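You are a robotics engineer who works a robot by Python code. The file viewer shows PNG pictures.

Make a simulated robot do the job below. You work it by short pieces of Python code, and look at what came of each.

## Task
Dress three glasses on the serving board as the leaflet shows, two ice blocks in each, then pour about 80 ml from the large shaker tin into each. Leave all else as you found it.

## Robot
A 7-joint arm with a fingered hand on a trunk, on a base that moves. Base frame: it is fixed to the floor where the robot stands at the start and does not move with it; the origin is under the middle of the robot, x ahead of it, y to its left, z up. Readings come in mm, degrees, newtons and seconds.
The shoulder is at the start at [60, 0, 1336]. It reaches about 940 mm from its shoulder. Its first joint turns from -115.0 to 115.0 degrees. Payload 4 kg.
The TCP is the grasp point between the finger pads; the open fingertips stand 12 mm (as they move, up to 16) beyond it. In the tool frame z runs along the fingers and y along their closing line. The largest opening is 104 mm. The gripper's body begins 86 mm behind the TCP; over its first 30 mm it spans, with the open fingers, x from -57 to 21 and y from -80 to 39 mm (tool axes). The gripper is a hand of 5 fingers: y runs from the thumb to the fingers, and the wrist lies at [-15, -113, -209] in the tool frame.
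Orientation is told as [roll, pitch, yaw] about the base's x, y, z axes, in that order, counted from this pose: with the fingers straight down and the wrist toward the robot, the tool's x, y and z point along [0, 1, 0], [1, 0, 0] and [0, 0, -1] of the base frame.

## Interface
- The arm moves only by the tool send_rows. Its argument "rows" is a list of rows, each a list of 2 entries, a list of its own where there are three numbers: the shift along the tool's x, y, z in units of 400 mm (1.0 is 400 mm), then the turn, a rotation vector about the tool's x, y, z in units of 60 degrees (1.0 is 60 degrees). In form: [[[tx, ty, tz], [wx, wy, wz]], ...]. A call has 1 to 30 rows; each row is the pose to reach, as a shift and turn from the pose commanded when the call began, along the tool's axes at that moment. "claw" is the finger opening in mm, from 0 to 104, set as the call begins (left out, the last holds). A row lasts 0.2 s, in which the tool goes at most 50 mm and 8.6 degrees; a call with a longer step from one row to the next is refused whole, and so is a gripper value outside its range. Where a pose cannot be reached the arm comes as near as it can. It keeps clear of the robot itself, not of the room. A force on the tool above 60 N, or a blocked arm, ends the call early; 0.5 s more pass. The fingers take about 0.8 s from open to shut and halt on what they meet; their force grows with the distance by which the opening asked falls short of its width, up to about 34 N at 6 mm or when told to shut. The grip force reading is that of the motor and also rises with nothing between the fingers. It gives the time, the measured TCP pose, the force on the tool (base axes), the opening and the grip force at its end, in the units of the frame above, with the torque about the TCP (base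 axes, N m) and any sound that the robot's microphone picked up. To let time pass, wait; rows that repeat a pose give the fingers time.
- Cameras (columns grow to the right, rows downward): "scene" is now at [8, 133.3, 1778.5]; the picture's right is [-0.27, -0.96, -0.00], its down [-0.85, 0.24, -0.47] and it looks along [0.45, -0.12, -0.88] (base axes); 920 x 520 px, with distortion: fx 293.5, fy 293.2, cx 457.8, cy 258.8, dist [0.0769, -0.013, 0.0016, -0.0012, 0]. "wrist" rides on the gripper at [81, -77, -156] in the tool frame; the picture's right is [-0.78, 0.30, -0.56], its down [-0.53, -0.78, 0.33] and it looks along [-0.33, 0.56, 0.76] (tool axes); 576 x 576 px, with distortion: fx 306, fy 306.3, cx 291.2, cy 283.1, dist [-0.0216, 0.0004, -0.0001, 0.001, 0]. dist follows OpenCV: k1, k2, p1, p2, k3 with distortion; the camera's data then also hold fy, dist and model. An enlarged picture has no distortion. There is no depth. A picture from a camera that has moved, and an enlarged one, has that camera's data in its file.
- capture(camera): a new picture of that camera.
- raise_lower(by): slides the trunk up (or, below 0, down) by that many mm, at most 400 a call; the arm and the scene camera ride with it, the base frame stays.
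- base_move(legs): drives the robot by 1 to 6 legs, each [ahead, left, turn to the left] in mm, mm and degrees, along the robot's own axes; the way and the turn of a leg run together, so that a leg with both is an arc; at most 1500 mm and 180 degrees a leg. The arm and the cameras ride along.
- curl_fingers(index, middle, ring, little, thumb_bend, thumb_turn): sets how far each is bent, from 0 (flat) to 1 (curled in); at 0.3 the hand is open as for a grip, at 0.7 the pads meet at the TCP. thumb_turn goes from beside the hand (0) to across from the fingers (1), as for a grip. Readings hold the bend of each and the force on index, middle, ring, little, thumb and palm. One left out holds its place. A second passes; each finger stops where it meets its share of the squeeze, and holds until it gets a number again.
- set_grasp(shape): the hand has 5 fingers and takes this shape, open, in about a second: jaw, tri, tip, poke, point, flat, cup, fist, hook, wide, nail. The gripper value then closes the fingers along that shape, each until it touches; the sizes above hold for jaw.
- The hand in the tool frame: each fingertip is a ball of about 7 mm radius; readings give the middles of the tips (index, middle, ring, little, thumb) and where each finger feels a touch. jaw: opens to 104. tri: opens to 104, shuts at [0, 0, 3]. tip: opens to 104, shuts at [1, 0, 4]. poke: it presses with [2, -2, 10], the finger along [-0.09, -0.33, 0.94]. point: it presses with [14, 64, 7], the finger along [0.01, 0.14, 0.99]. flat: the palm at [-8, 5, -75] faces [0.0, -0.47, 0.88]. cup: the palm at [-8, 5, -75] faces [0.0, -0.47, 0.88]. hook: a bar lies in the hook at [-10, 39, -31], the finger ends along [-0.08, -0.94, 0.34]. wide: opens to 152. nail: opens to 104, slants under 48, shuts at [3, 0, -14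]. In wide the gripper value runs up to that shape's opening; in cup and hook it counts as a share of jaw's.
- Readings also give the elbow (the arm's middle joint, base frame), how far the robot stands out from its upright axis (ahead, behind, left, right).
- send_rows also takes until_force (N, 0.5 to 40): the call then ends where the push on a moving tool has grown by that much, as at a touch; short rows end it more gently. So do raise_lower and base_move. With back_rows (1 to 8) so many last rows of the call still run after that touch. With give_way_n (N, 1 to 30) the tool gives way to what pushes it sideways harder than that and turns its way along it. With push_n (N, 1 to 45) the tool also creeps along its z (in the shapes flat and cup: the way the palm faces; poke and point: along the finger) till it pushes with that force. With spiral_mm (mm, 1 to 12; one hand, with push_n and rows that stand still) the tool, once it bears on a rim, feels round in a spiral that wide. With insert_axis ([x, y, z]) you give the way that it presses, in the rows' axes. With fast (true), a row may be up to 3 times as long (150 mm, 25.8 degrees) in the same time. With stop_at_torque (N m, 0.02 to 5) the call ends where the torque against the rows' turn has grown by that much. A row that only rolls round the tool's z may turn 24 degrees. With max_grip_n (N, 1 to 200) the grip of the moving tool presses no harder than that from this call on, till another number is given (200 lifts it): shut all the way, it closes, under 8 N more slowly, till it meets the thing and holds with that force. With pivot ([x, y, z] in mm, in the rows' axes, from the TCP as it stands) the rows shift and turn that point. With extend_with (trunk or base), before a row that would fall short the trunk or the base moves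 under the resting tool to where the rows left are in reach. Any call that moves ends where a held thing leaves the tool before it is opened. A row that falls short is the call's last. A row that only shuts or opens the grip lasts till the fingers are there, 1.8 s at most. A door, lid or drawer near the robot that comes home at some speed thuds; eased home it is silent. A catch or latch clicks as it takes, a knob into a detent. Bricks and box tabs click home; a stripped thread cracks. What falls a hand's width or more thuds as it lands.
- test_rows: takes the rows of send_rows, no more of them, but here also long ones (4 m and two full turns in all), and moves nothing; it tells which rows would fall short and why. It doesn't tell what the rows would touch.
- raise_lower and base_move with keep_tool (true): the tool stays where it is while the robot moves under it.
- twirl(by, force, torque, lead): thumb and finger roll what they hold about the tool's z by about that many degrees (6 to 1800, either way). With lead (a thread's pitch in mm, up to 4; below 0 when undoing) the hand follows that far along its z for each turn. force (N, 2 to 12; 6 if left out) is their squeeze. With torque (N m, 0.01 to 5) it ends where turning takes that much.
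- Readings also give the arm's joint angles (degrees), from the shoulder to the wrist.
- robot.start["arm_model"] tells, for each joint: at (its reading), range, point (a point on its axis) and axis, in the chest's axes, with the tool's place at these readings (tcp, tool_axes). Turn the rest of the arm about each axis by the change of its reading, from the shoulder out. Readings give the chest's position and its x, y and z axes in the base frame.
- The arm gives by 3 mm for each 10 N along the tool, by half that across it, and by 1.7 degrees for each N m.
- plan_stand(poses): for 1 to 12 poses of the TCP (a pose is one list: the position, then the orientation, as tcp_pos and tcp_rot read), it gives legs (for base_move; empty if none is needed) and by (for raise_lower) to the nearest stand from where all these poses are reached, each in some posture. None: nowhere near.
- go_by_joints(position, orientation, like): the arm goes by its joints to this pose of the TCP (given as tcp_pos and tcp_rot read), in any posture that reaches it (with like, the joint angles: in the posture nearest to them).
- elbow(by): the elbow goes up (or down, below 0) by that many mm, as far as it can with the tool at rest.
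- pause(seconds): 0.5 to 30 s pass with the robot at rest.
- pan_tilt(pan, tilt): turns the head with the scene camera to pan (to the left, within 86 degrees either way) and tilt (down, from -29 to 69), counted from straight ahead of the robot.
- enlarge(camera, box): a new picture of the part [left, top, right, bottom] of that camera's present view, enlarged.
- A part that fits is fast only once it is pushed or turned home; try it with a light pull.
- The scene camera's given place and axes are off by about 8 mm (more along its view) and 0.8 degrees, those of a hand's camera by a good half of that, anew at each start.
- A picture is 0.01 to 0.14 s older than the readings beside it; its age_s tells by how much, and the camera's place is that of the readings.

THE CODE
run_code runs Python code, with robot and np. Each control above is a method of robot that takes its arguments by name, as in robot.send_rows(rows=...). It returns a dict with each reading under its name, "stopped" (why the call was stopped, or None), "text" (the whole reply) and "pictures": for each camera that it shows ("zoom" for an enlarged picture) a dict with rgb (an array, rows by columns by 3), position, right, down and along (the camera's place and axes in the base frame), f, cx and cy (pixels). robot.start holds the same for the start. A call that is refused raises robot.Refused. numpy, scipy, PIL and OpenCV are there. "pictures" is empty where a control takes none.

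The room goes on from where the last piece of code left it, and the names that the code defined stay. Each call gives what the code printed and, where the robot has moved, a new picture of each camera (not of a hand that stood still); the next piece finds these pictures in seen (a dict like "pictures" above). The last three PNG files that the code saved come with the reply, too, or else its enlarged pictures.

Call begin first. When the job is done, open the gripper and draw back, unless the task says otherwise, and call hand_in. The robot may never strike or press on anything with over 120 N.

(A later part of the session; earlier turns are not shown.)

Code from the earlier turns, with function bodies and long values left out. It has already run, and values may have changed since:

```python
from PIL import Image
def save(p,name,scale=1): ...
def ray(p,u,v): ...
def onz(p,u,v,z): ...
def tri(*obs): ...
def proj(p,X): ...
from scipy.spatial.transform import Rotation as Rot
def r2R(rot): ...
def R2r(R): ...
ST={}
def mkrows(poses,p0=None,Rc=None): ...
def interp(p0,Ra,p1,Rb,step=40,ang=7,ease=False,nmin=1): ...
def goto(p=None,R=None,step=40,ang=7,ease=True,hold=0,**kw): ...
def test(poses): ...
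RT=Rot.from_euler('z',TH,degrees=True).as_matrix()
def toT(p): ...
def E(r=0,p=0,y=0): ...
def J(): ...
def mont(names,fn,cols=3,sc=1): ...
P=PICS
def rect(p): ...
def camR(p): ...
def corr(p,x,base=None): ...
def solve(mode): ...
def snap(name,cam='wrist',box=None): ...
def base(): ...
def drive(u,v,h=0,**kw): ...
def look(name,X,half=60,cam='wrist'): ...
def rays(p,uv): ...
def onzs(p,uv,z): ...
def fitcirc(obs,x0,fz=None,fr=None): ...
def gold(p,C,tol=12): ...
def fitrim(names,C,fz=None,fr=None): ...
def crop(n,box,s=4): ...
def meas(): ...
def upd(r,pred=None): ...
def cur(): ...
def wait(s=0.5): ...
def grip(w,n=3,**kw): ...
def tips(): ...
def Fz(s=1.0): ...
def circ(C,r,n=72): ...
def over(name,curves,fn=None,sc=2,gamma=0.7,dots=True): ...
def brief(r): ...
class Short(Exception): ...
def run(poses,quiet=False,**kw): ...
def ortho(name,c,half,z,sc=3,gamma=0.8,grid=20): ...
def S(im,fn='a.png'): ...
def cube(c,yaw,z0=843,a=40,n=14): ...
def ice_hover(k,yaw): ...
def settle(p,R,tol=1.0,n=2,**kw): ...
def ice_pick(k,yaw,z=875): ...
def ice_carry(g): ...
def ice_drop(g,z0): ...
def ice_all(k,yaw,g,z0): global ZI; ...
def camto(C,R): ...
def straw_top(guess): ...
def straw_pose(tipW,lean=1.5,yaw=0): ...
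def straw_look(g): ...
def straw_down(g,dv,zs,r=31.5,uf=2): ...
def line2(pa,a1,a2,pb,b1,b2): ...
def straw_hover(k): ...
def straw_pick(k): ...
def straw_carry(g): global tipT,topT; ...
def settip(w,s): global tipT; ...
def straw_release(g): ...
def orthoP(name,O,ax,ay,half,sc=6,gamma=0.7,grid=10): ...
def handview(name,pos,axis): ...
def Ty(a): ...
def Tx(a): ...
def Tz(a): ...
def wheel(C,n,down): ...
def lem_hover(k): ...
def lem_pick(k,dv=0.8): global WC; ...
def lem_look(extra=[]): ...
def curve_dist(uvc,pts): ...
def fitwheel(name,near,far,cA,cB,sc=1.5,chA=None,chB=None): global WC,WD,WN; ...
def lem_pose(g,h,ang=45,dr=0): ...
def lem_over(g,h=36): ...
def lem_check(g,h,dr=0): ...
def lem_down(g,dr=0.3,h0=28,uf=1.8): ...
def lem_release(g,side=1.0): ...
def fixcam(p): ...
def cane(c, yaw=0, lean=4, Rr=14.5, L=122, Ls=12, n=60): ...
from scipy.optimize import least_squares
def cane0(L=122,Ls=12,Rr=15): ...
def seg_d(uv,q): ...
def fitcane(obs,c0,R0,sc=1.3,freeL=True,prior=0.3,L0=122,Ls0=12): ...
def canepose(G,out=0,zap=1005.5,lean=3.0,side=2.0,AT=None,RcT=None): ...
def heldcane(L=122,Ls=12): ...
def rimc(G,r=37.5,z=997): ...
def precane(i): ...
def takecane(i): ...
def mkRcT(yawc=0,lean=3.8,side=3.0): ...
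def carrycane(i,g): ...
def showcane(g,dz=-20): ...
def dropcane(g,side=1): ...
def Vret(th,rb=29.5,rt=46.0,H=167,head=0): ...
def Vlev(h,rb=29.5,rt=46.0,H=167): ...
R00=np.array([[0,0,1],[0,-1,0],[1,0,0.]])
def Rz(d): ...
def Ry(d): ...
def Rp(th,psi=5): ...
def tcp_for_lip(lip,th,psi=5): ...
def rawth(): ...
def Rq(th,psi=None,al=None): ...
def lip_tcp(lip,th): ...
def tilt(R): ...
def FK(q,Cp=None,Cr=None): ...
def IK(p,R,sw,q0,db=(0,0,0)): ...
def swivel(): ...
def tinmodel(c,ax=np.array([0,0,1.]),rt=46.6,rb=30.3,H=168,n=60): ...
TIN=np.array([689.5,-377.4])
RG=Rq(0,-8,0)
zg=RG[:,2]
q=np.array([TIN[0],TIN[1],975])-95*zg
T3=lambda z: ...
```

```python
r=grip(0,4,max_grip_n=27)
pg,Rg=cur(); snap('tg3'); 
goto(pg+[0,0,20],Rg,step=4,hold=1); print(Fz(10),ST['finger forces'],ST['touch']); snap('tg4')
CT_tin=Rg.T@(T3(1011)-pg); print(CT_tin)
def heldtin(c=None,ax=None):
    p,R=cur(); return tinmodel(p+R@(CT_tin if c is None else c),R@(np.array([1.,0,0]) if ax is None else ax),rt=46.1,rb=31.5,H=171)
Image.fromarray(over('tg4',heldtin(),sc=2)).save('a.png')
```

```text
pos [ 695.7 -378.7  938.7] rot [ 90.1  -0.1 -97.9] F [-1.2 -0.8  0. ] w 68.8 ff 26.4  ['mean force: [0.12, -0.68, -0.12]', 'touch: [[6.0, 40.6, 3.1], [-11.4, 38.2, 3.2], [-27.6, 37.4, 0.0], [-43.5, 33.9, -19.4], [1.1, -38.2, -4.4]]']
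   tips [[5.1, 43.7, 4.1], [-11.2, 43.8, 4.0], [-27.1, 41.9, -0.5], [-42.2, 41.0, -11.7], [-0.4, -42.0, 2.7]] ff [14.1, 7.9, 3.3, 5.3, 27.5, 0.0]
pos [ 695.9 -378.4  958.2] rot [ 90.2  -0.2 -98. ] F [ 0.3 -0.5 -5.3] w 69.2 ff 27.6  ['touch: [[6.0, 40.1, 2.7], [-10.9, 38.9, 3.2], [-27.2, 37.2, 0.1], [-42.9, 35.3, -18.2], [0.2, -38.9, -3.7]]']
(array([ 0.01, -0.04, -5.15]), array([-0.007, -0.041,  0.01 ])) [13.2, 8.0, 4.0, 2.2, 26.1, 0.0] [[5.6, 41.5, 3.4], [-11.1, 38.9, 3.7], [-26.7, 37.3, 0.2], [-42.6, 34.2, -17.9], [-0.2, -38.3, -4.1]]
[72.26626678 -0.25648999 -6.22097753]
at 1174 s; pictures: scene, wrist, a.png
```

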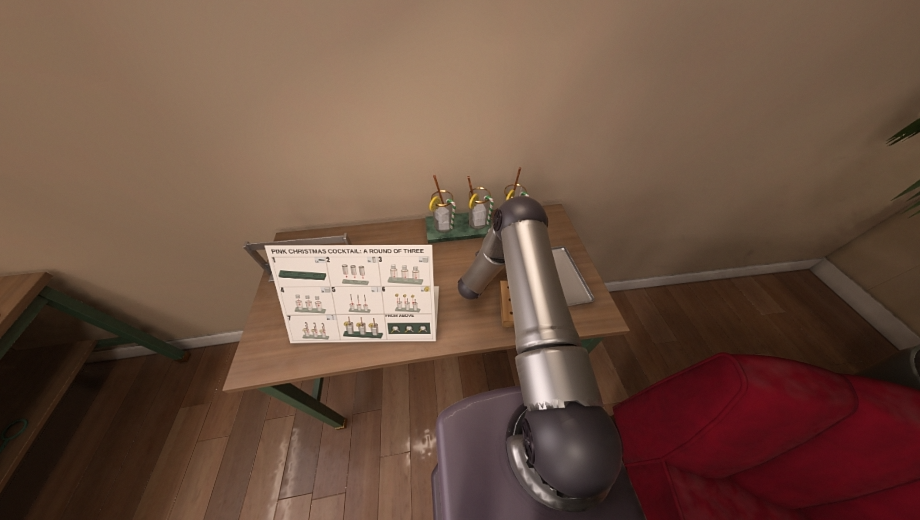

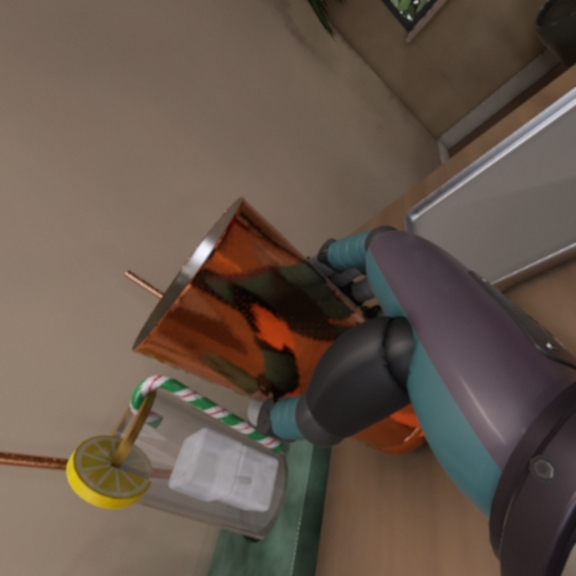

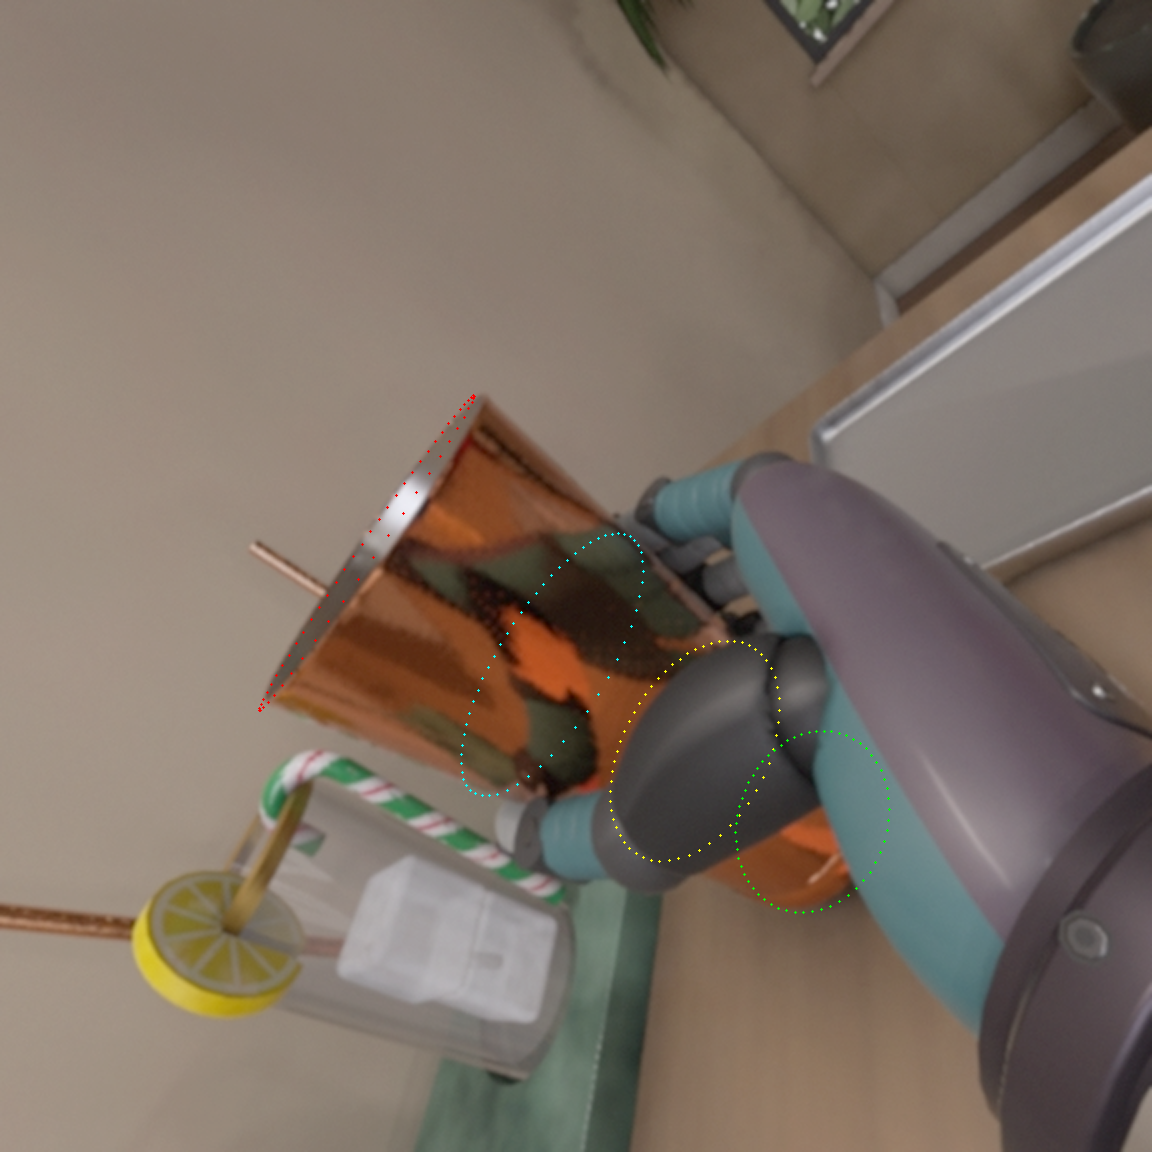

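```python
ALPHA,PSI=10,0
goto([690,-370,1085],RG,step=10,quiet=True,hold=1); J()
goto([680,-350,1095],Rq(0),step=8,ang=2.5,quiet=True); wait(1)
BOX=[100,170,300,370]
snap('ta0','wrist',BOX); print(Fz(20))
goto([690,-350,1105],Rq(45),step=8,ang=2.0,quiet=True); wait(1); J(); print(ST['finger forces'],ST['touch'])
snap('ta1','wrist',BOX); print(Fz(20)); snap('ta2','wrist',BOX)
Image.fromarray(np.hstack([over(k,[],sc=1) for k in ['ta0','ta1','ta2']])).save('a.png')
```

```text
joints [5.6, 62.0, 17.0, 100.1, 45.6, -87.7, 66.0] elbow [ 387. -319. 1395.] trunk [-807.0, 183.0]
(array([ 0.11, -0.04, -5.11]), array([-0.021, -0.023,  0.01 ]))
joints [4.6, 36.5, 9.9, 103.7, 75.6, -37.4, 7.5] elbow [ 288. -309. 1510.] trunk [-807.0, 183.0]
[14.2, 9.4, 5.0, 0.4, 27.9, 0.1] [[6.1, 41.3, 1.3], [-11.4, 39.9, 2.8], [-26.0, 38.1, 0.3], [-43.2, 35.8, -14.3], [-1.2, -37.7, -3.0]]
(array([ 0.04,  0.01, -5.09]), array([ 0.02 , -0.174,  0.03 ]))
at 1231 s; pictures: scene, wrist, a.png
```

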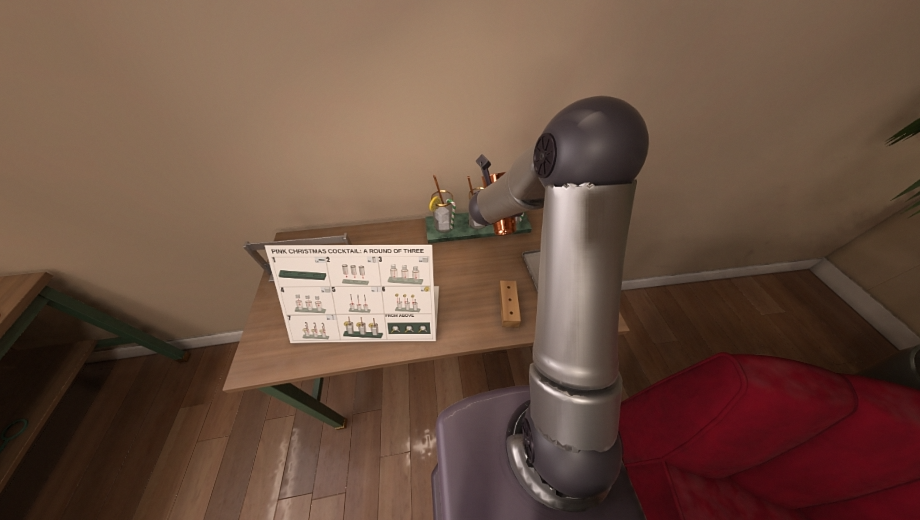

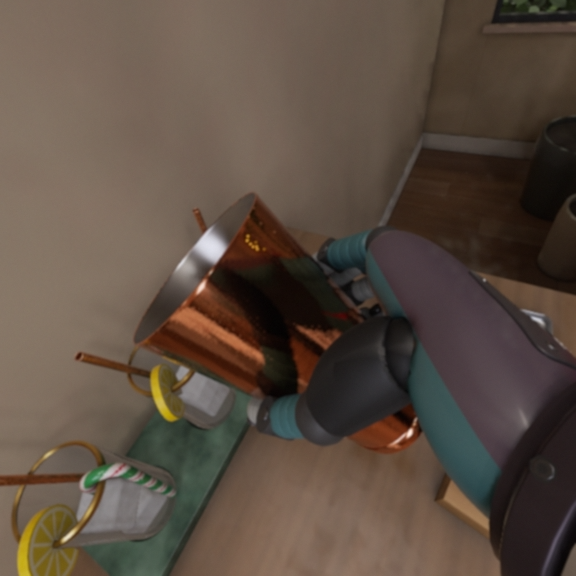

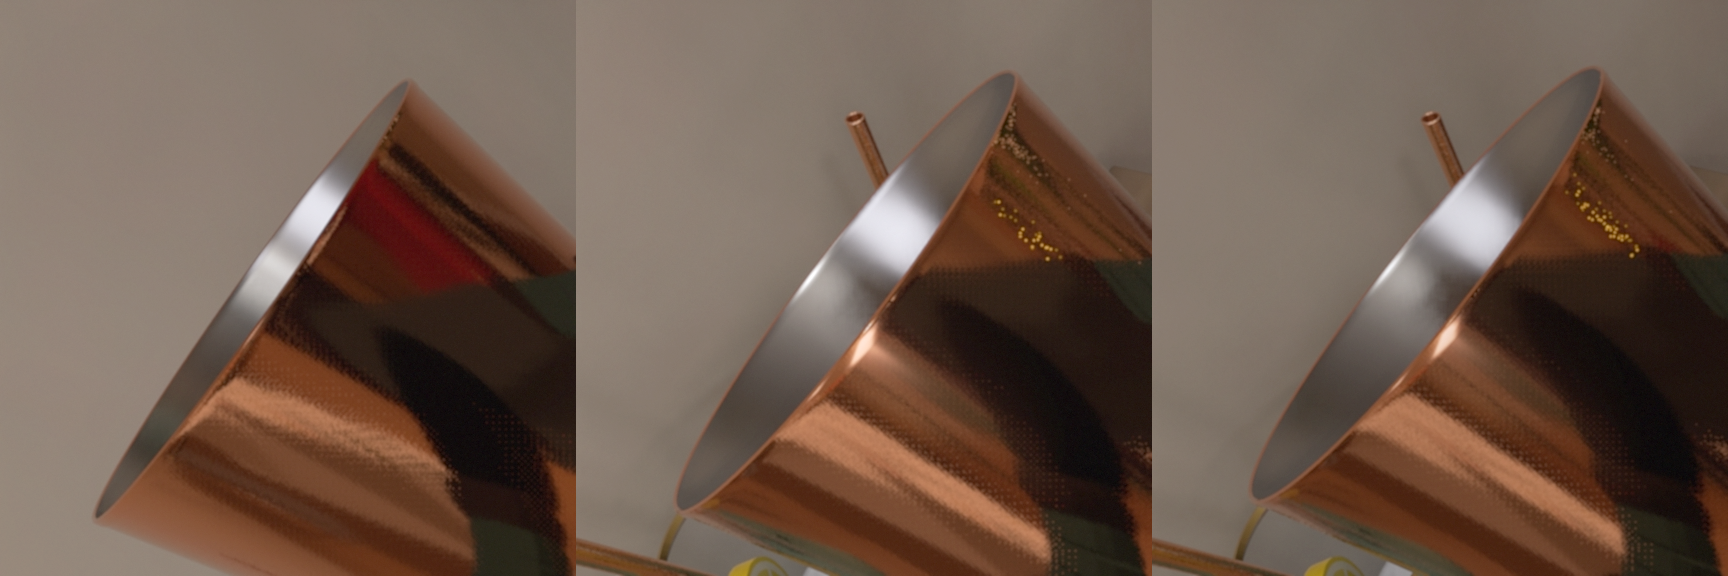

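```python
from scipy.ndimage import map_coordinates, gaussian_filter
def tinring(x,p,R,n=72,r=46.0):
    c=np.array(x[:3]); ax=Rot.from_rotvec([0,x[3],x[4]],degrees=True).apply([1,0,0.])
    e1=np.cross(ax,[0,1.,0]); e1/=np.linalg.norm(e1); e2=np.cross(ax,e1); a=(np.arange(n)*2*np.pi/n)[:,None]
    return p+(c+r*(np.cos(a)*e1+np.sin(a)*e2))@R.T, ax
def fittin(name,x0,widths=(14,7,4),verbose=True):
    pic=P[name]; p,R=pic['tcp']; 
    # camera data follow the raw reading: use it for the tool frame
    p=RT.T@np.array(pic['st']['tcp_pos']); R=RT.T@r2R(pic['st']['tcp_rot'])
    im=pic['rgb'].astype(float); cu=gaussian_filter((im[...,0]-im[...,2])/(im[...,0]+im[...,2]+20),1.0)
    x=np.array(x0,float)
    for W in widths:
        X,ax=tinring(x,p,R); uv=proj(pic,X); cen=uv.mean(0); t=np.roll(uv,-1,0)-np.roll(uv,1,0); nn=np.stack([t[:,1],-t[:,0]],1); nn/=np.linalg.norm(nn,axis=1)[:,None]
        nn*=np.sign(((uv-cen)*nn).sum(1))[:,None]
        s=np.arange(-W-3,W+3.01,0.25); pts=[];idx=[]
        for i in range(len(uv)):
            q=uv[i]+s[:,None]*nn[i]; v=map_coordinates(cu,[q[:,1],q[:,0]],order=1,mode='nearest')
            g=v[12:]-v[:-12]; sm=(s[12:]+s[:-12])/2; ok=np.abs(sm)<=W; g=np.where(ok,g,-9); k=np.argmax(g)
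            if g[k]>0.015: pts.append(uv[i]+sm[k]*nn[i]); idx.append(i)
        pts=np.array(pts); idx=np.array(idx)
        def res(y):
            u=proj(pic,tinring(y,p,R,r=45.4)[0])[idx]; 
            # axis passes the pinch line near the TCP
            ax=Rot.from_rotvec([0,y[3],y[4]],degrees=True).apply([1,0,0.]); g=y[:3]-ax*y[0]/ax[0]
            return np.concatenate([((u-pts)*nn[idx]).sum(1),[0.5*(g[1]-0.3),0.3*(g[2]+5.5)]])
        so=least_squares(res,x,loss='soft_l1',f_scale=0.7); x=so.x
    if verbose: print(name,'rim centre',x[:3].round(1),'rot y,z',x[3:].round(2),'n',len(idx),'med res',np.median(np.abs(so.fun)).round(2))
    return x
def showtin(name,x,sc=1):
    pic=P[name]; p=RT.T@np.array(pic['st']['tcp_pos']); R=RT.T@r2R(pic['st']['tcp_rot']); return over(name,[tinring(x,p,R)[0]],sc=sc)
x0=fittin('ta0',[71,1.5,-6,0,1.5]); x1=fittin('ta1',[71,1.5,-13,6,1.5],widths=(20,10,5,3)); x2=fittin('ta2',x1)
Image.fromarray(np.hstack([showtin(k,x) for k,x in [('ta0',x0),('ta1',x1),('ta2',x2)]])).save('a.png')
```

```text
ta0 rim centre [71.   3.2 -6.6] rot y,z [1.41 0.45] n 71 med res 0.41
ta1 rim centre [ 71.1   2.  -12.5] rot y,z [5.21 0.2 ] n 72 med res 0.48
ta2 rim centre [ 71.3   3.2 -13.6] rot y,z [6.29 1.05] n 72 med res 0.42
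at 1231 s; pictures: a.png
```

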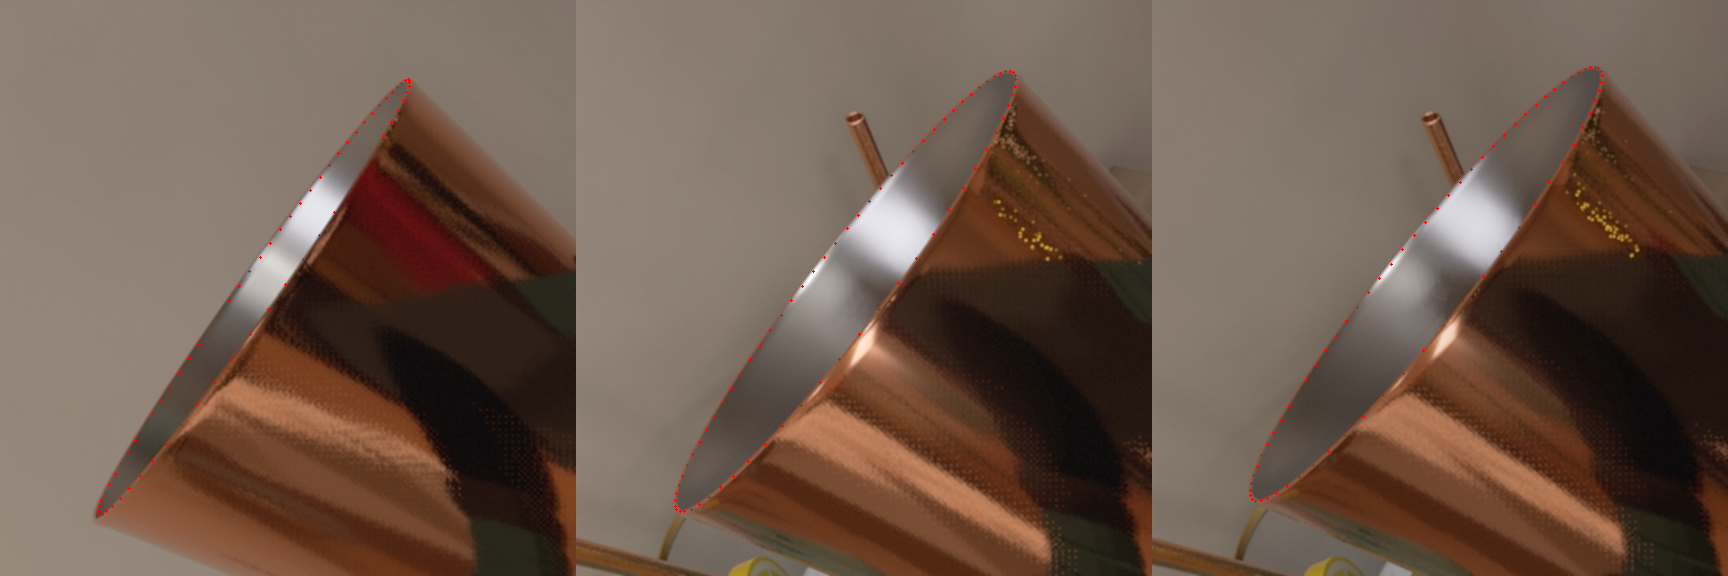

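```python
goto([685,-340,1060],Rq(3,-2,0),step=8,ang=2.0,quiet=True); wait(1); J()
snap('ta3','wrist',BOX); x3=fittin('ta3',x1,widths=(20,10,5,3)); print(ST['finger forces'])
Image.fromarray(showtin('ta3',x3)).save('a.png')
```

```text
joints [-1.7, 62.3, 9.9, 102.5, 45.7, -83.0, 70.7] elbow [ 389. -282. 1392.] trunk [-807.0, 183.0]
ta3 rim centre [ 70.5   2.7 -11.4] rot y,z [4.4  0.99] n 72 med res 0.43
[14.2, 9.2, 4.8, 0.6, 27.5, 0.1]
at 1239 s; pictures: scene, wrist, a.png
```

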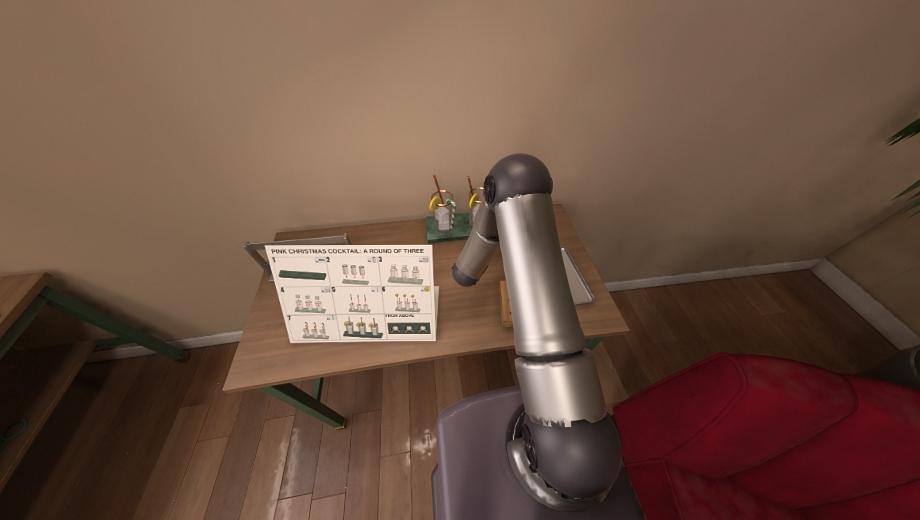

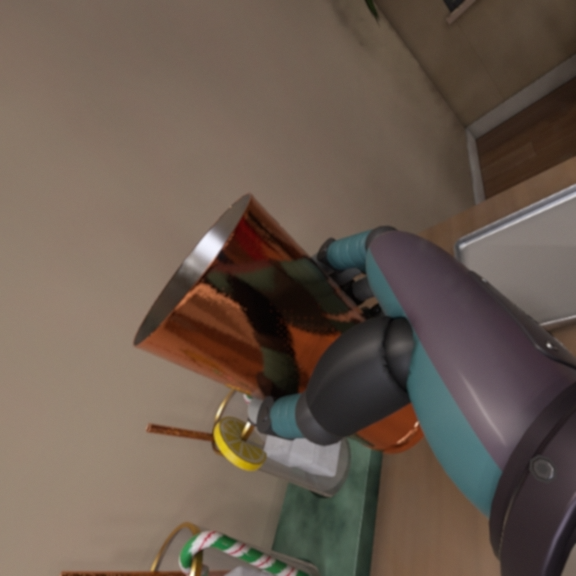

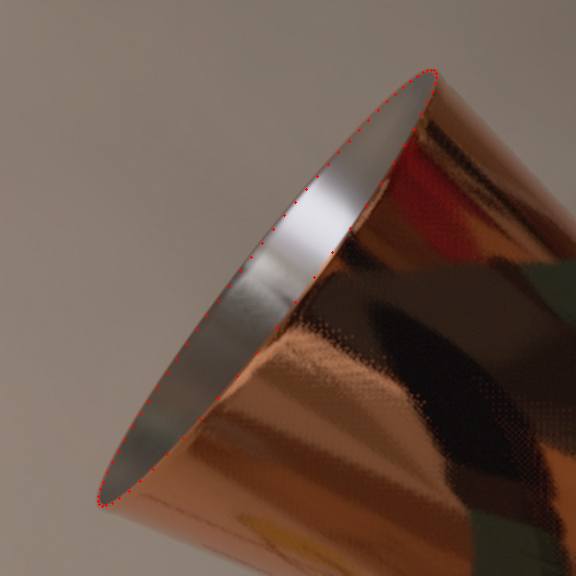

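```python
xb=fittin('tg3',[72,0.5,-6,0,0],widths=(5,3,2))
def tinR(x): return Rot.from_rotvec([0,x[3],x[4]],degrees=True).as_matrix()   # tin axes in tool
def pose_for_tin(rimc_,Rtin,x):
    R=Rtin@tinR(x).T; return np.array(rimc_,float)-R@np.array(x[:3]),R
TP=np.array([678.,-339.])
Ru=Rq(0,-2,0)
goto(*pose_for_tin([TP[0],TP[1],1022],Ru,x3),step=10,ang=2,quiet=True); wait(0.5)
snap('ta3','wrist',BOX); x3=fittin('ta3',x3)
pa,Ra=pose_for_tin([TP[0],TP[1],1015],Ru,x3); goto(pa,Ra,step=4,quiet=True); settle(pa,Ra); print(Fz(0.5))
r=goto(pa-[0,0,8],Ra,step=1,ease=False,until_force=3); print(Fz(1),cur()[0]-pa)
```

```text
tg3 rim centre [72.9  3.8 -1.3] rot y,z [0.38 0.79] n 45 med res 0.68
ta3 rim centre [ 71.7   3.5 -10.6] rot y,z [4.3  1.15] n 72 med res 0.39
(array([ 0.14, -0.48, -5.46]), array([ 0.015, -0.04 , -0.01 ]))
pos [ 683.9 -338.3  939.2] rot [ 85.7  -1.1 -92. ] F [ 0.2  0.7 -3.1] w 68.1 ff 27.0 STOP stopped in row 7: the force on the tool changed by as much as was asked; the commanded pose now lies on the ro ['touch: [[7.3, 40.9, 2.0], [-9.7, 38.8, 4.1], [-26.5, 37.9, -0.7], [-42.9, 35.1, -14.6], [1.4, -38.0, -5.2]]']
(array([ 0.09,  0.06, -3.86]), array([ 0.031, -0.003,  0.03 ])) [ 0.64221392 -1.24777297 -3.38228706]
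at 1249 s; pictures: scene, wrist, 1299_zoom.png
```

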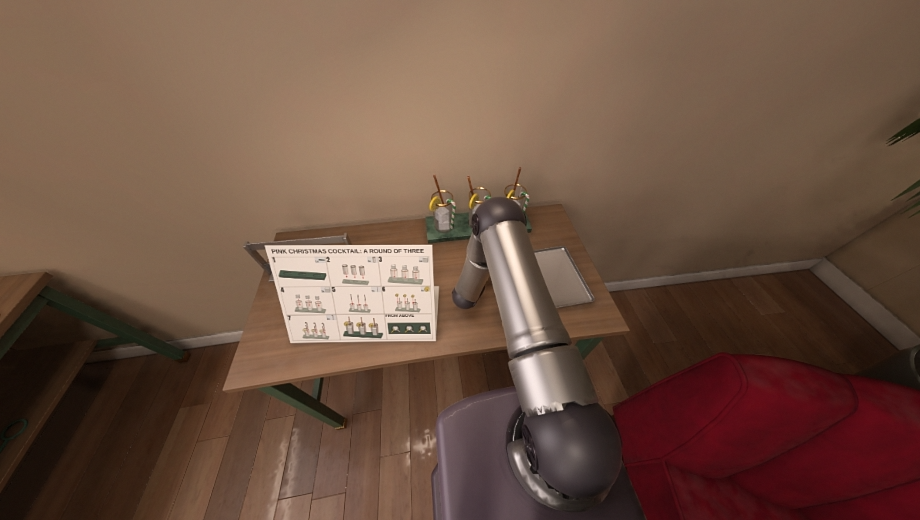

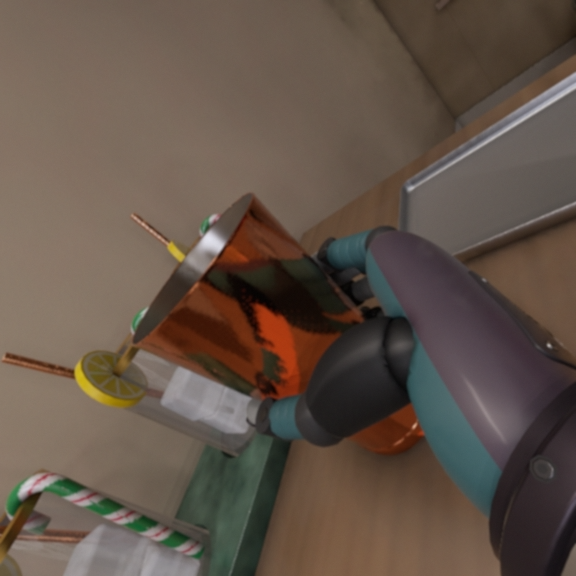

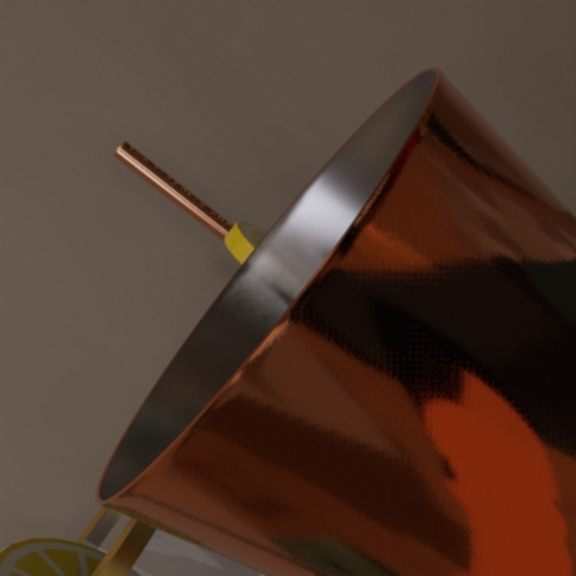

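```python
p,R=cur(); run([(p-[0,0,0.8],R)]*2); print(Fz(1))
p,R=cur()
if Fz(0.5)[0][2]<-2: run([(p-[0,0,0.8],R)]*2); print(Fz(1))
grip(0,3,max_grip_n=8); grip(86,3); grip(104,3); print(Fz(1),ST['finger forces'])
snap('ta4','wrist',BOX); x4=fittin('ta4',x3,widths=(20,10,5,3))
p,R=meas(); print('rim',p+R@x4[:3],'axis',R@tinR(x4)[:,0])
Image.fromarray(showtin('ta4',x4)).save('a.png')
```

```text
pos [ 683.9 -338.4  938.8] rot [ 85.8  -1.1 -92.1] F [ 1.  -0.4 -3.3] w 68.1 ff 27.0  ['touch: [[6.5, 40.7, 2.0], [-9.5, 39.0, 3.4], [-26.1, 38.1, -0.3], [-42.6, 34.6, -15.4], [1.1, -37.8, -4.7]]']
(array([ 0.37,  0.11, -2.89]), array([-0.013, -0.005,  0.02 ]))
pos [ 684.1 -338.7  938.3] rot [ 85.8  -1.1 -92. ] F [ 1.1 -0.8 -0.6] w 68.2 ff 27.4  ['touch: [[7.3, 41.1, 2.5], [-9.6, 39.4, 2.8], [-27.5, 38.4, -0.8], [-43.1, 34.3, -15.9], [0.6, -36.9, -4.2]]']
(array([ 1.42, -0.33,  0.59]), array([-0.068,  0.02 ,  0.03 ]))
pos [ 684.5 -338.8  938.3] rot [ 85.7  -1.2 -92. ] F [ 1.  -1.2  1.6] w 72.1 ff 8.9  ['mean force: [1.81, -0.58, 0.66]', 'touch: [[7.0, 41.2, 2.5], [-10.3, 38.8, 3.8], [-26.2, 38.3, -0.2], -, [1.7, -38.0, -3.1]]']
   tips [[6.2, 45.1, 4.6], [-11.2, 44.5, 4.0], [-26.5, 42.8, 0.2], [-42.4, 42.8, -11.6], [0.0, -41.3, 3.6]] ff [4.8, 3.3, 1.5, 0.0, 8.4, 0.0]
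pos [ 684.6 -339.   938.3] rot [ 85.7  -1.2 -92.1] F [-0.1 -0.2  0.4] w 85.9 ff 0.0  ['mean force: [0.33, -0.06, -0.52]']
   tips [[6.2, 49.5, 3.8], [-10.9, 50.1, 3.7], [-27.2, 50.9, 0.3], [-42.1, 50.7, -16.2], [-0.5, -50.4, 3.0]] ff [0.1, 0.0, 0.0, 0.0, 0.1, 0.0]
pos [ 684.6 -339.   938.3] rot [ 85.6  -1.3 -92.1] F [-0.1  0.4  0.4] w 97.7 ff 0.1  ['mean force: [-0.05, -0.14, -0.04]']
   tips [[5.9, 56.9, 3.3], [-10.6, 59.1, 4.4], [-26.7, 59.4, 0.9], [-43.5, 57.5, -19.5], [-0.4, -59.5, 0.6]] ff [0.1, 0.0, 0.0, 0.1, 0.0, 0.0]
(array([ 0.05, -0.06,  0.01]), array([-0.009,  0.004, -0.03 ])) [0.0, 0.0, 0.0, 0.0, 0.1, 0.1]
ta4 rim centre [ 72.2   1.4 -11.8] rot y,z [4.02 1.51] n 72 med res 0.78
rim [ 678.43619618 -338.60654113 1011.25318948] axis [ 0.00640286 -0.00394354  0.99997173]
at 1264 s; pictures: scene, wrist, a.png
```

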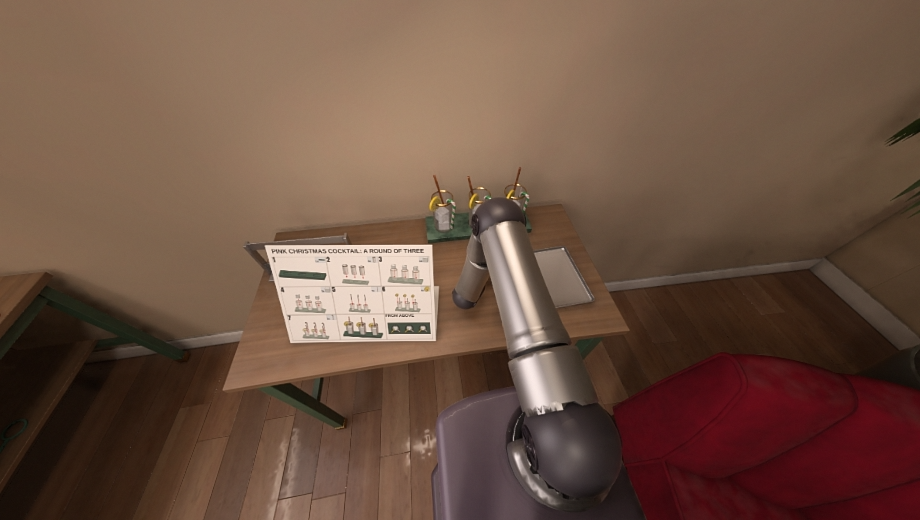

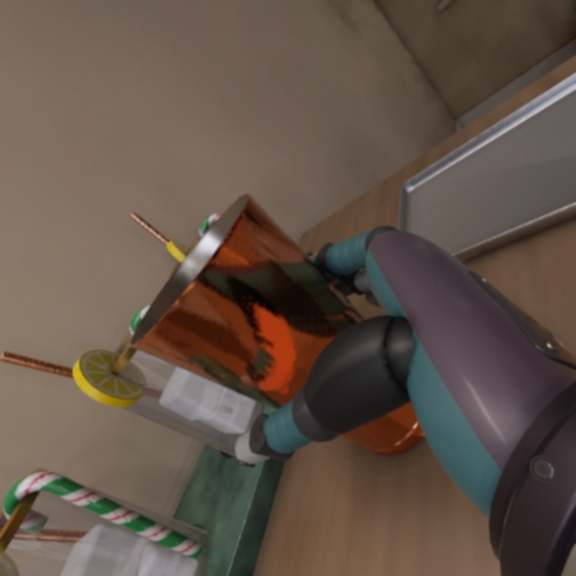

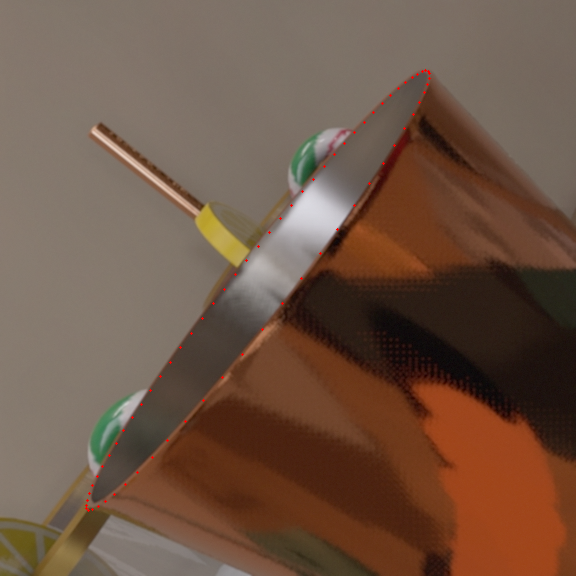

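```python
TIN=np.array([678.4,-338.6]); RG=Rz(-2)@Ry(12)@R00
q=T3(909)+8*RG[:,2]+[0,-0.3,0]; print(q,test([(q,RG)])[:100])
r=goto(q,RG,step=5,ang=1.5,until_force=2); print(Fz(1),ST['finger forces']); J(); print(tips().round(1))
BOX2=[80,150,280,350]
snap('ta5','wrist',BOX2); p,R=meas(); xi=np.r_[R.T@(T3(1011)-p),12,0]; print(xi)
Image.fromarray(showtin('ta5',xi)).save('a.png')
```

```text
[ 686.22041392 -339.17309487  907.33670647] every row is in reach
fingertips at the last pose, as now bent (base frame): [[789.0, -76.0, 911.0],
pos [ 685.3 -339.3  906.9] rot [ 78.1   0.  -92. ] F [-0.5  0.6 -0.5] w 97.7 ff 0.0  
(array([-0.19,  0.11, -0.13]), array([-0.009,  0.004,  0.01 ])) [0.0, 0.0, 0.0, 0.0, 0.1, 0.1]
joints [-2.3, 81.9, 9.2, 88.9, 44.7, -80.0, 69.7] elbow [ 425. -274. 1277.] trunk [-808.0, 182.0]
[[ 687.7 -396.3  911.9]
 [ 685.3 -398.4  895.5]
 [ 678.5 -398.5  880.5]
 [ 655.1 -395.8  868.2]
 [ 687.7 -279.8  906.3]]
[101.26342935  -0.71578021 -27.21445594  12.           0.        ]
at 1269 s; pictures: scene, wrist, a.png
```

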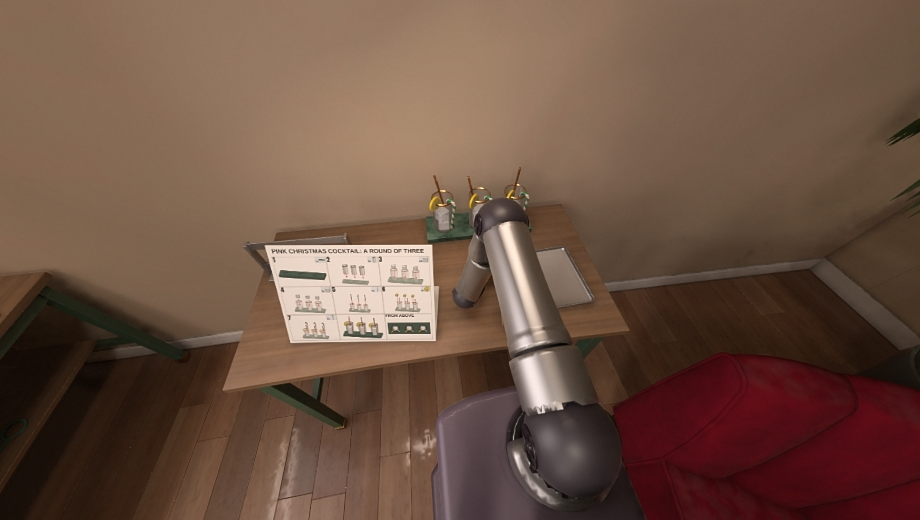

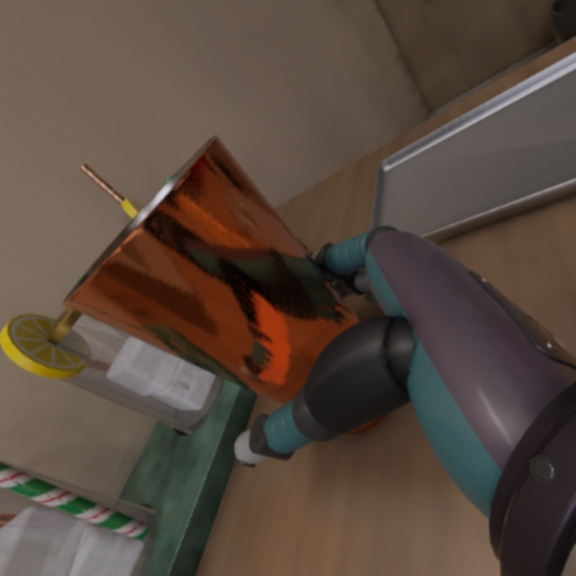

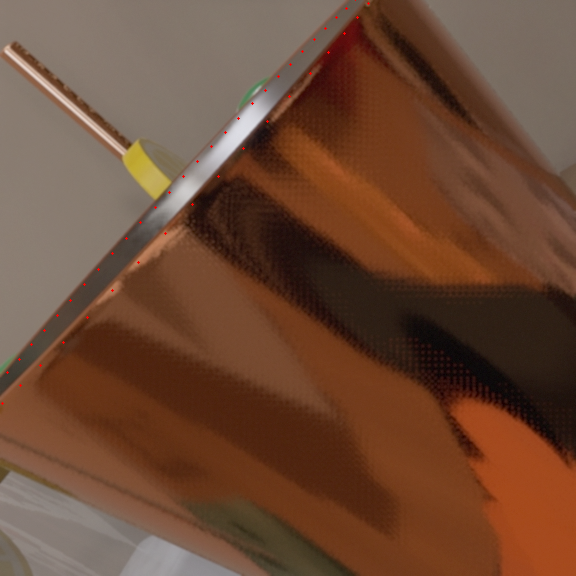

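```python
RG=Rz(-2)@Ry(14)@R00; q=T3(910)+9*RG[:,2]+[0,-0.3,0]
goto(q,RG,step=3,ang=1,until_force=2,quiet=True); settle(q,RG,tol=0.7)
BOX=[35,110,255,330]
snap('ta5','wrist',BOX); p,R=meas(); xi=np.r_[R.T@(T3(1011)-p),14,0]; print(xi)
for w in [84,79]: r=grip(w,3)
r=grip(0,4,max_grip_n=15); r=grip(0,4,max_grip_n=30); print(Fz(1))
snap('ta6','wrist',BOX)
pg,Rg=cur(); goto(pg+[0,0,20],Rg,step=4,hold=1); print(Fz(3),ST['finger forces']); snap('ta7','wrist',BOX)
Image.fromarray(np.hstack([showtin(k,xi) for k in ['ta5','ta6','ta7']])).save('a.png')
```

```text
[ 98.65313303   0.96822019 -32.90207311  14.           0.        ]
pos [ 686.6 -338.7  907.5] rot [ 75.9  -0.2 -91.9] F [ 0.   0.1 -0.5] w 84.1 ff 0.1  ['mean force: [-0.13, -0.43, -0.05]']
   tips [[6.7, 49.5, 4.0], [-11.1, 49.2, 4.1], [-27.6, 49.9, 1.5], [-42.0, 49.1, -14.3], [0.6, -50.9, 2.9]] ff [0.1, 0.1, 0.0, 0.1, 0.0, 0.0]
pos [ 686.6 -338.6  907.5] rot [ 75.9  -0.3 -91.9] F [-0.3 -0.4 -0.3] w 81.4 ff 0.0  ['mean force: [-0.04, 0.25, 0.08]']
   tips [[6.8, 46.9, 3.9], [-10.7, 46.3, 4.0], [-27.1, 46.7, 1.5], [-40.8, 43.6, -13.1], [0.3, -49.4, 3.0]] ff [0.0, 0.0, 0.0, 0.0, 0.0, 0.1]
pos [ 686.7 -338.2  907.3] rot [ 75.9  -0.3 -91.9] F [ 0.9  0.  -0.2] w 64.3 ff 15.2  ['mean force: [0.97, -0.52, 0.02]', 'touch: [[6.1, 35.8, -1.8], [-10.9, 34.6, 1.8], [-27.9, 34.3, 0.6], -, [-0.5, -35.5, -3.7]]']
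   tips [[6.3, 39.1, 4.1], [-10.7, 39.9, 4.2], [-26.8, 38.9, 1.1], [-42.2, 39.0, -10.8], [-0.5, -39.8, 3.0]] ff [9.4, 4.9, 1.6, 0.0, 15.1, 0.0]
pos [ 686.7 -337.9  907.2] rot [ 76.   -0.3 -91.8] F [ 1.3 -0.4  0.2] w 58.9 ff 29.9  ['mean force: [1.42, 0.11, 0.15]', 'touch: [[6.2, 36.6, -2.3], [-10.8, 34.7, 2.3], [-27.0, 34.0, -0.8], [-40.5, 30.6, -12.5], [1.2, -35.9, -4.0]]']
   tips [[6.3, 39.1, 4.1], [-11.3, 39.3, 4.5], [-27.8, 39.6, -0.4], [-41.7, 38.4, -10.9], [0.2, -39.0, 2.7]] ff [17.1, 9.4, 4.3, 0.4, 31.2, 0.0]
(array([1.17, 0.25, 0.03]), array([-0.082,  0.037,  0.04 ]))
pos [ 687.2 -338.5  927.3] rot [ 75.9  -0.3 -91.8] F [-0.5 -0.3 -4.9] w 58.8 ff 30.1  ['touch: [[5.0, 37.1, -2.0], [-10.1, 34.8, 1.9], [-26.2, 33.2, -0.7], -, [0.5, -35.7, -3.9]]']
(array([-0.03,  0.01, -5.11]), array([ 0.021, -0.075,  0.03 ])) [16.4, 10.2, 4.6, 0.0, 31.5, 0.0]
at 1285 s; pictures: scene, wrist, a.png
```

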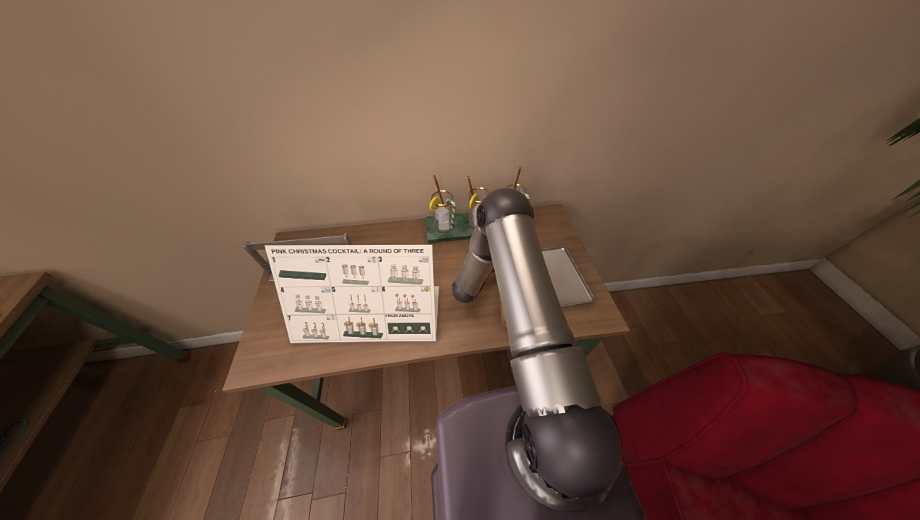

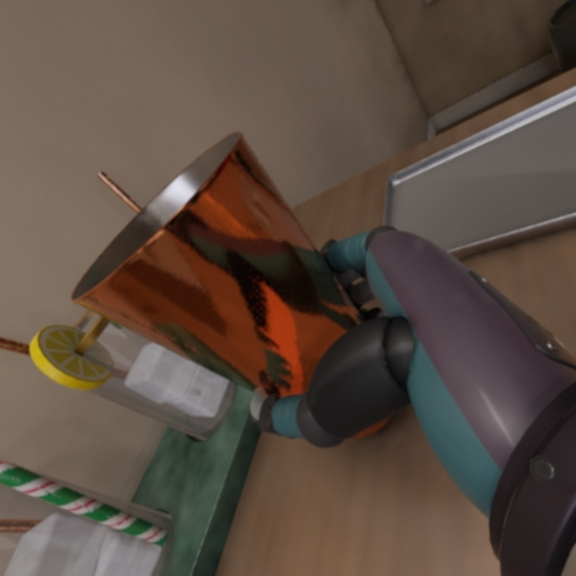

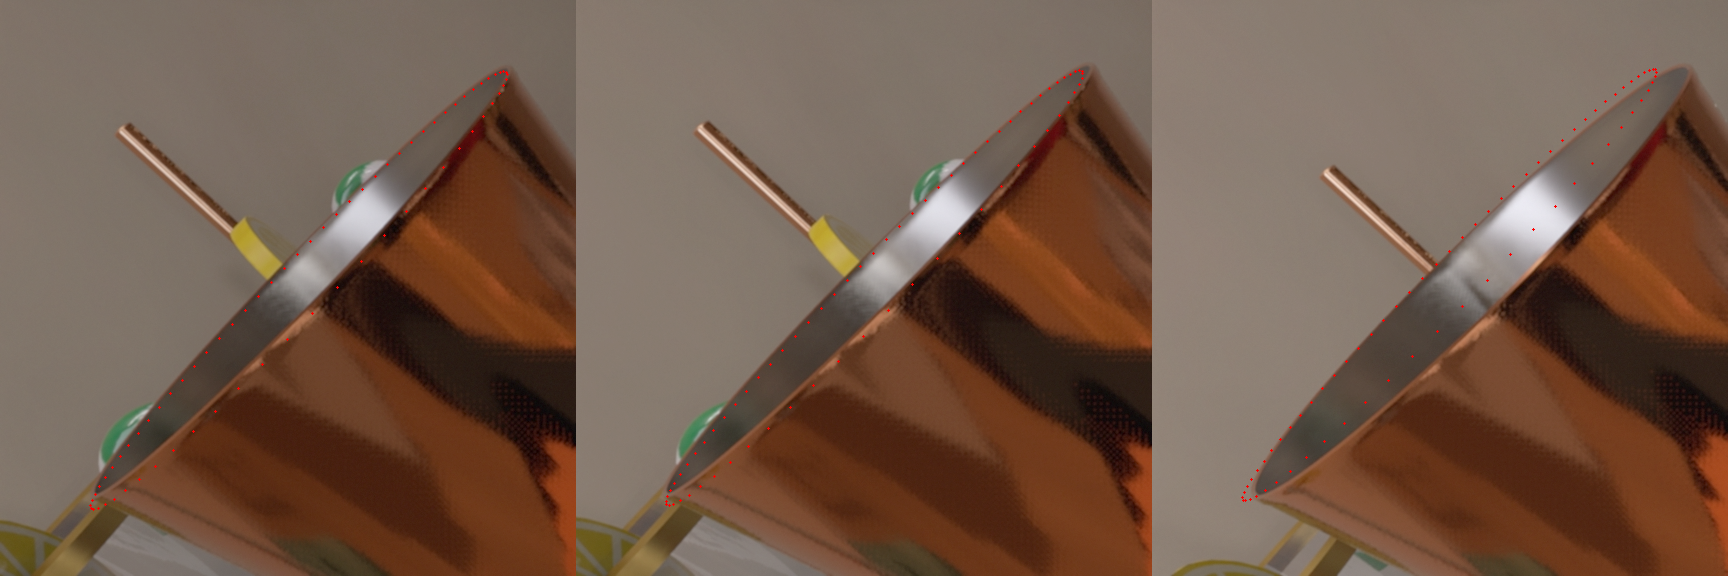

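```python
def toolpic(name):
    pic=P[name]; p=RT.T@np.array(pic['st']['tcp_pos']); R=RT.T@r2R(pic['st']['tcp_rot'])
    return R.T@(pic['position']-p),np.array([R.T@pic[k] for k in ['right','down','along']])
tp=[toolpic(k) for k in ['ta5','ta6','ta7']]
for a,b in tp: print(a.round(2),b.round(4).tolist())
CAMP=np.mean([a for a,b in tp],0); CAMR=Rot.from_matrix([b for a,b in tp]).mean().as_matrix()
def astool(name):
    q=dict(P[name]); q['position']=CAMP; q['right'],q['down'],q['along']=CAMR; return q
I3=np.eye(3);Z3=np.zeros(3)
def fittin(name,x0,widths=(20,10,5,3),verbose=True,z0=-9):
    pic=astool(name); im=pic['rgb'].astype(float); cu=gaussian_filter((im[...,0]-im[...,2])/(im[...,0]+im[...,2]+20),1.0)
    x=np.array(x0,float)
    for W in widths:
        X,ax=tinring(x,Z3,I3); uv=proj(pic,X); cen=uv.mean(0); t=np.roll(uv,-1,0)-np.roll(uv,1,0); nn=np.stack([t[:,1],-t[:,0]],1); nn/=np.linalg.norm(nn,axis=1)[:,None]
        nn*=np.sign(((uv-cen)*nn).sum(1))[:,None]
        s=np.arange(-W-3,W+3.01,0.25); pts=[];idx=[]
        for i in range(len(uv)):
            q=uv[i]+s[:,None]*nn[i]; v=map_coordinates(cu,[q[:,1],q[:,0]],order=1,mode='nearest')
            g=v[12:]-v[:-12]; sm=(s[12:]+s[:-12])/2; g=np.where(np.abs(sm)<=W,g,-9); k=np.argmax(g)
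            if g[k]>0.015: pts.append(uv[i]+sm[k]*nn[i]); idx.append(i)
        pts=np.array(pts); idx=np.array(idx)
        def res(y):
            u=proj(pic,tinring(y,Z3,I3,r=45.4)[0])[idx]; ax=tinR(y)[:,0]; g=y[:3]-ax*y[0]/ax[0]
            return np.concatenate([((u-pts)*nn[idx]).sum(1),[1.0*(g[1]-0.3),1.0*(g[2]-z0)]])
        so=least_squares(res,x,loss='soft_l1',f_scale=0.7); x=so.x
    if verbose: print(name,'rim centre',x[:3].round(1),'rot y,z',x[3:].round(2),'n',len(idx),'med res',np.median(np.abs(so.fun)).round(2))
    return x
def showtin(name,x,sc=1):
    P['_t']=astool(name); return over('_t',[tinring(x,Z3,I3)[0]],sc=sc)
xa=fittin('ta5',xi); xb=fittin('ta6',xi); XT=fittin('ta7',[96,3,-37,17,1])
def Rtin(th): return Rz(ALPHA)@Ry(th)@R00
goto(pg+[0,0,160],Rg,step=10,quiet=True)
goto(*pose_for_tin([680,-345,1180],Rtin(0),XT),step=8,ang=2.5,quiet=True); wait(1)
snap('tb0','wrist',BOX); x0=fittin('tb0',XT)
goto(*pose_for_tin([750,-335,1160],Rtin(45),x0),step=8,ang=2.0,quiet=True); wait(1); J(); print(ST['finger forces'])
snap('tb1','wrist',BOX); x1=fittin('tb1',x0); print(Fz(20)); snap('tb2','wrist',BOX); x2=fittin('tb2',x1)
Image.fromarray(np.hstack([showtin(k,x) for k,x in [('tb0',x0),('tb1',x1),('tb2',x2)]])).save('a.png')
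```

```text
[  79.59  -74.06 -152.92] [[-0.7738, 0.2978, -0.559], [-0.5369, -0.7767, 0.3294], [-0.3361, 0.555, 0.7609]]
[  79.32  -74.49 -153.18] [[-0.7721, 0.2998, -0.5604], [-0.5395, -0.7752, 0.3286], [-0.3359, 0.5561, 0.7602]]
[  78.73  -75.15 -153.79] [[-0.7727, 0.3, -0.5594], [-0.5393, -0.7752, 0.3291], [-0.3349, 0.5559, 0.7608]]
ta5 rim centre [ 98.6   0.9 -34.2] rot y,z [13.85  0.56] n 71 med res 0.6
ta6 rim centre [ 98.4   0.5 -35.7] rot y,z [14.19  0.87] n 72 med res 0.55
ta7 rim centre [ 96.6   1.6 -37.4] rot y,z [15.48  0.86] n 72 med res 0.38
tb0 rim centre [ 97.    2.4 -38.1] rot y,z [15.93  1.28] n 72 med res 0.46
joints [3.5, 39.2, 10.4, 95.8, 101.0, -40.5, -26.1] elbow [ 303. -304. 1498.] trunk [-808.0, 182.0]
[16.7, 9.7, 4.2, 0.0, 30.6, 0.0]
tb1 rim centre [ 97.    2.9 -38.1] rot y,z [16.11  1.58] n 72 med res 0.56
(array([ 0.02, -0.01, -5.08]), array([ 0.046, -0.043,  0.04 ]))
tb2 rim centre [ 96.9   1.3 -37.6] rot y,z [15.63  0.74] n 72 med res 0.56
at 1321 s; pictures: scene, wrist, a.png
```

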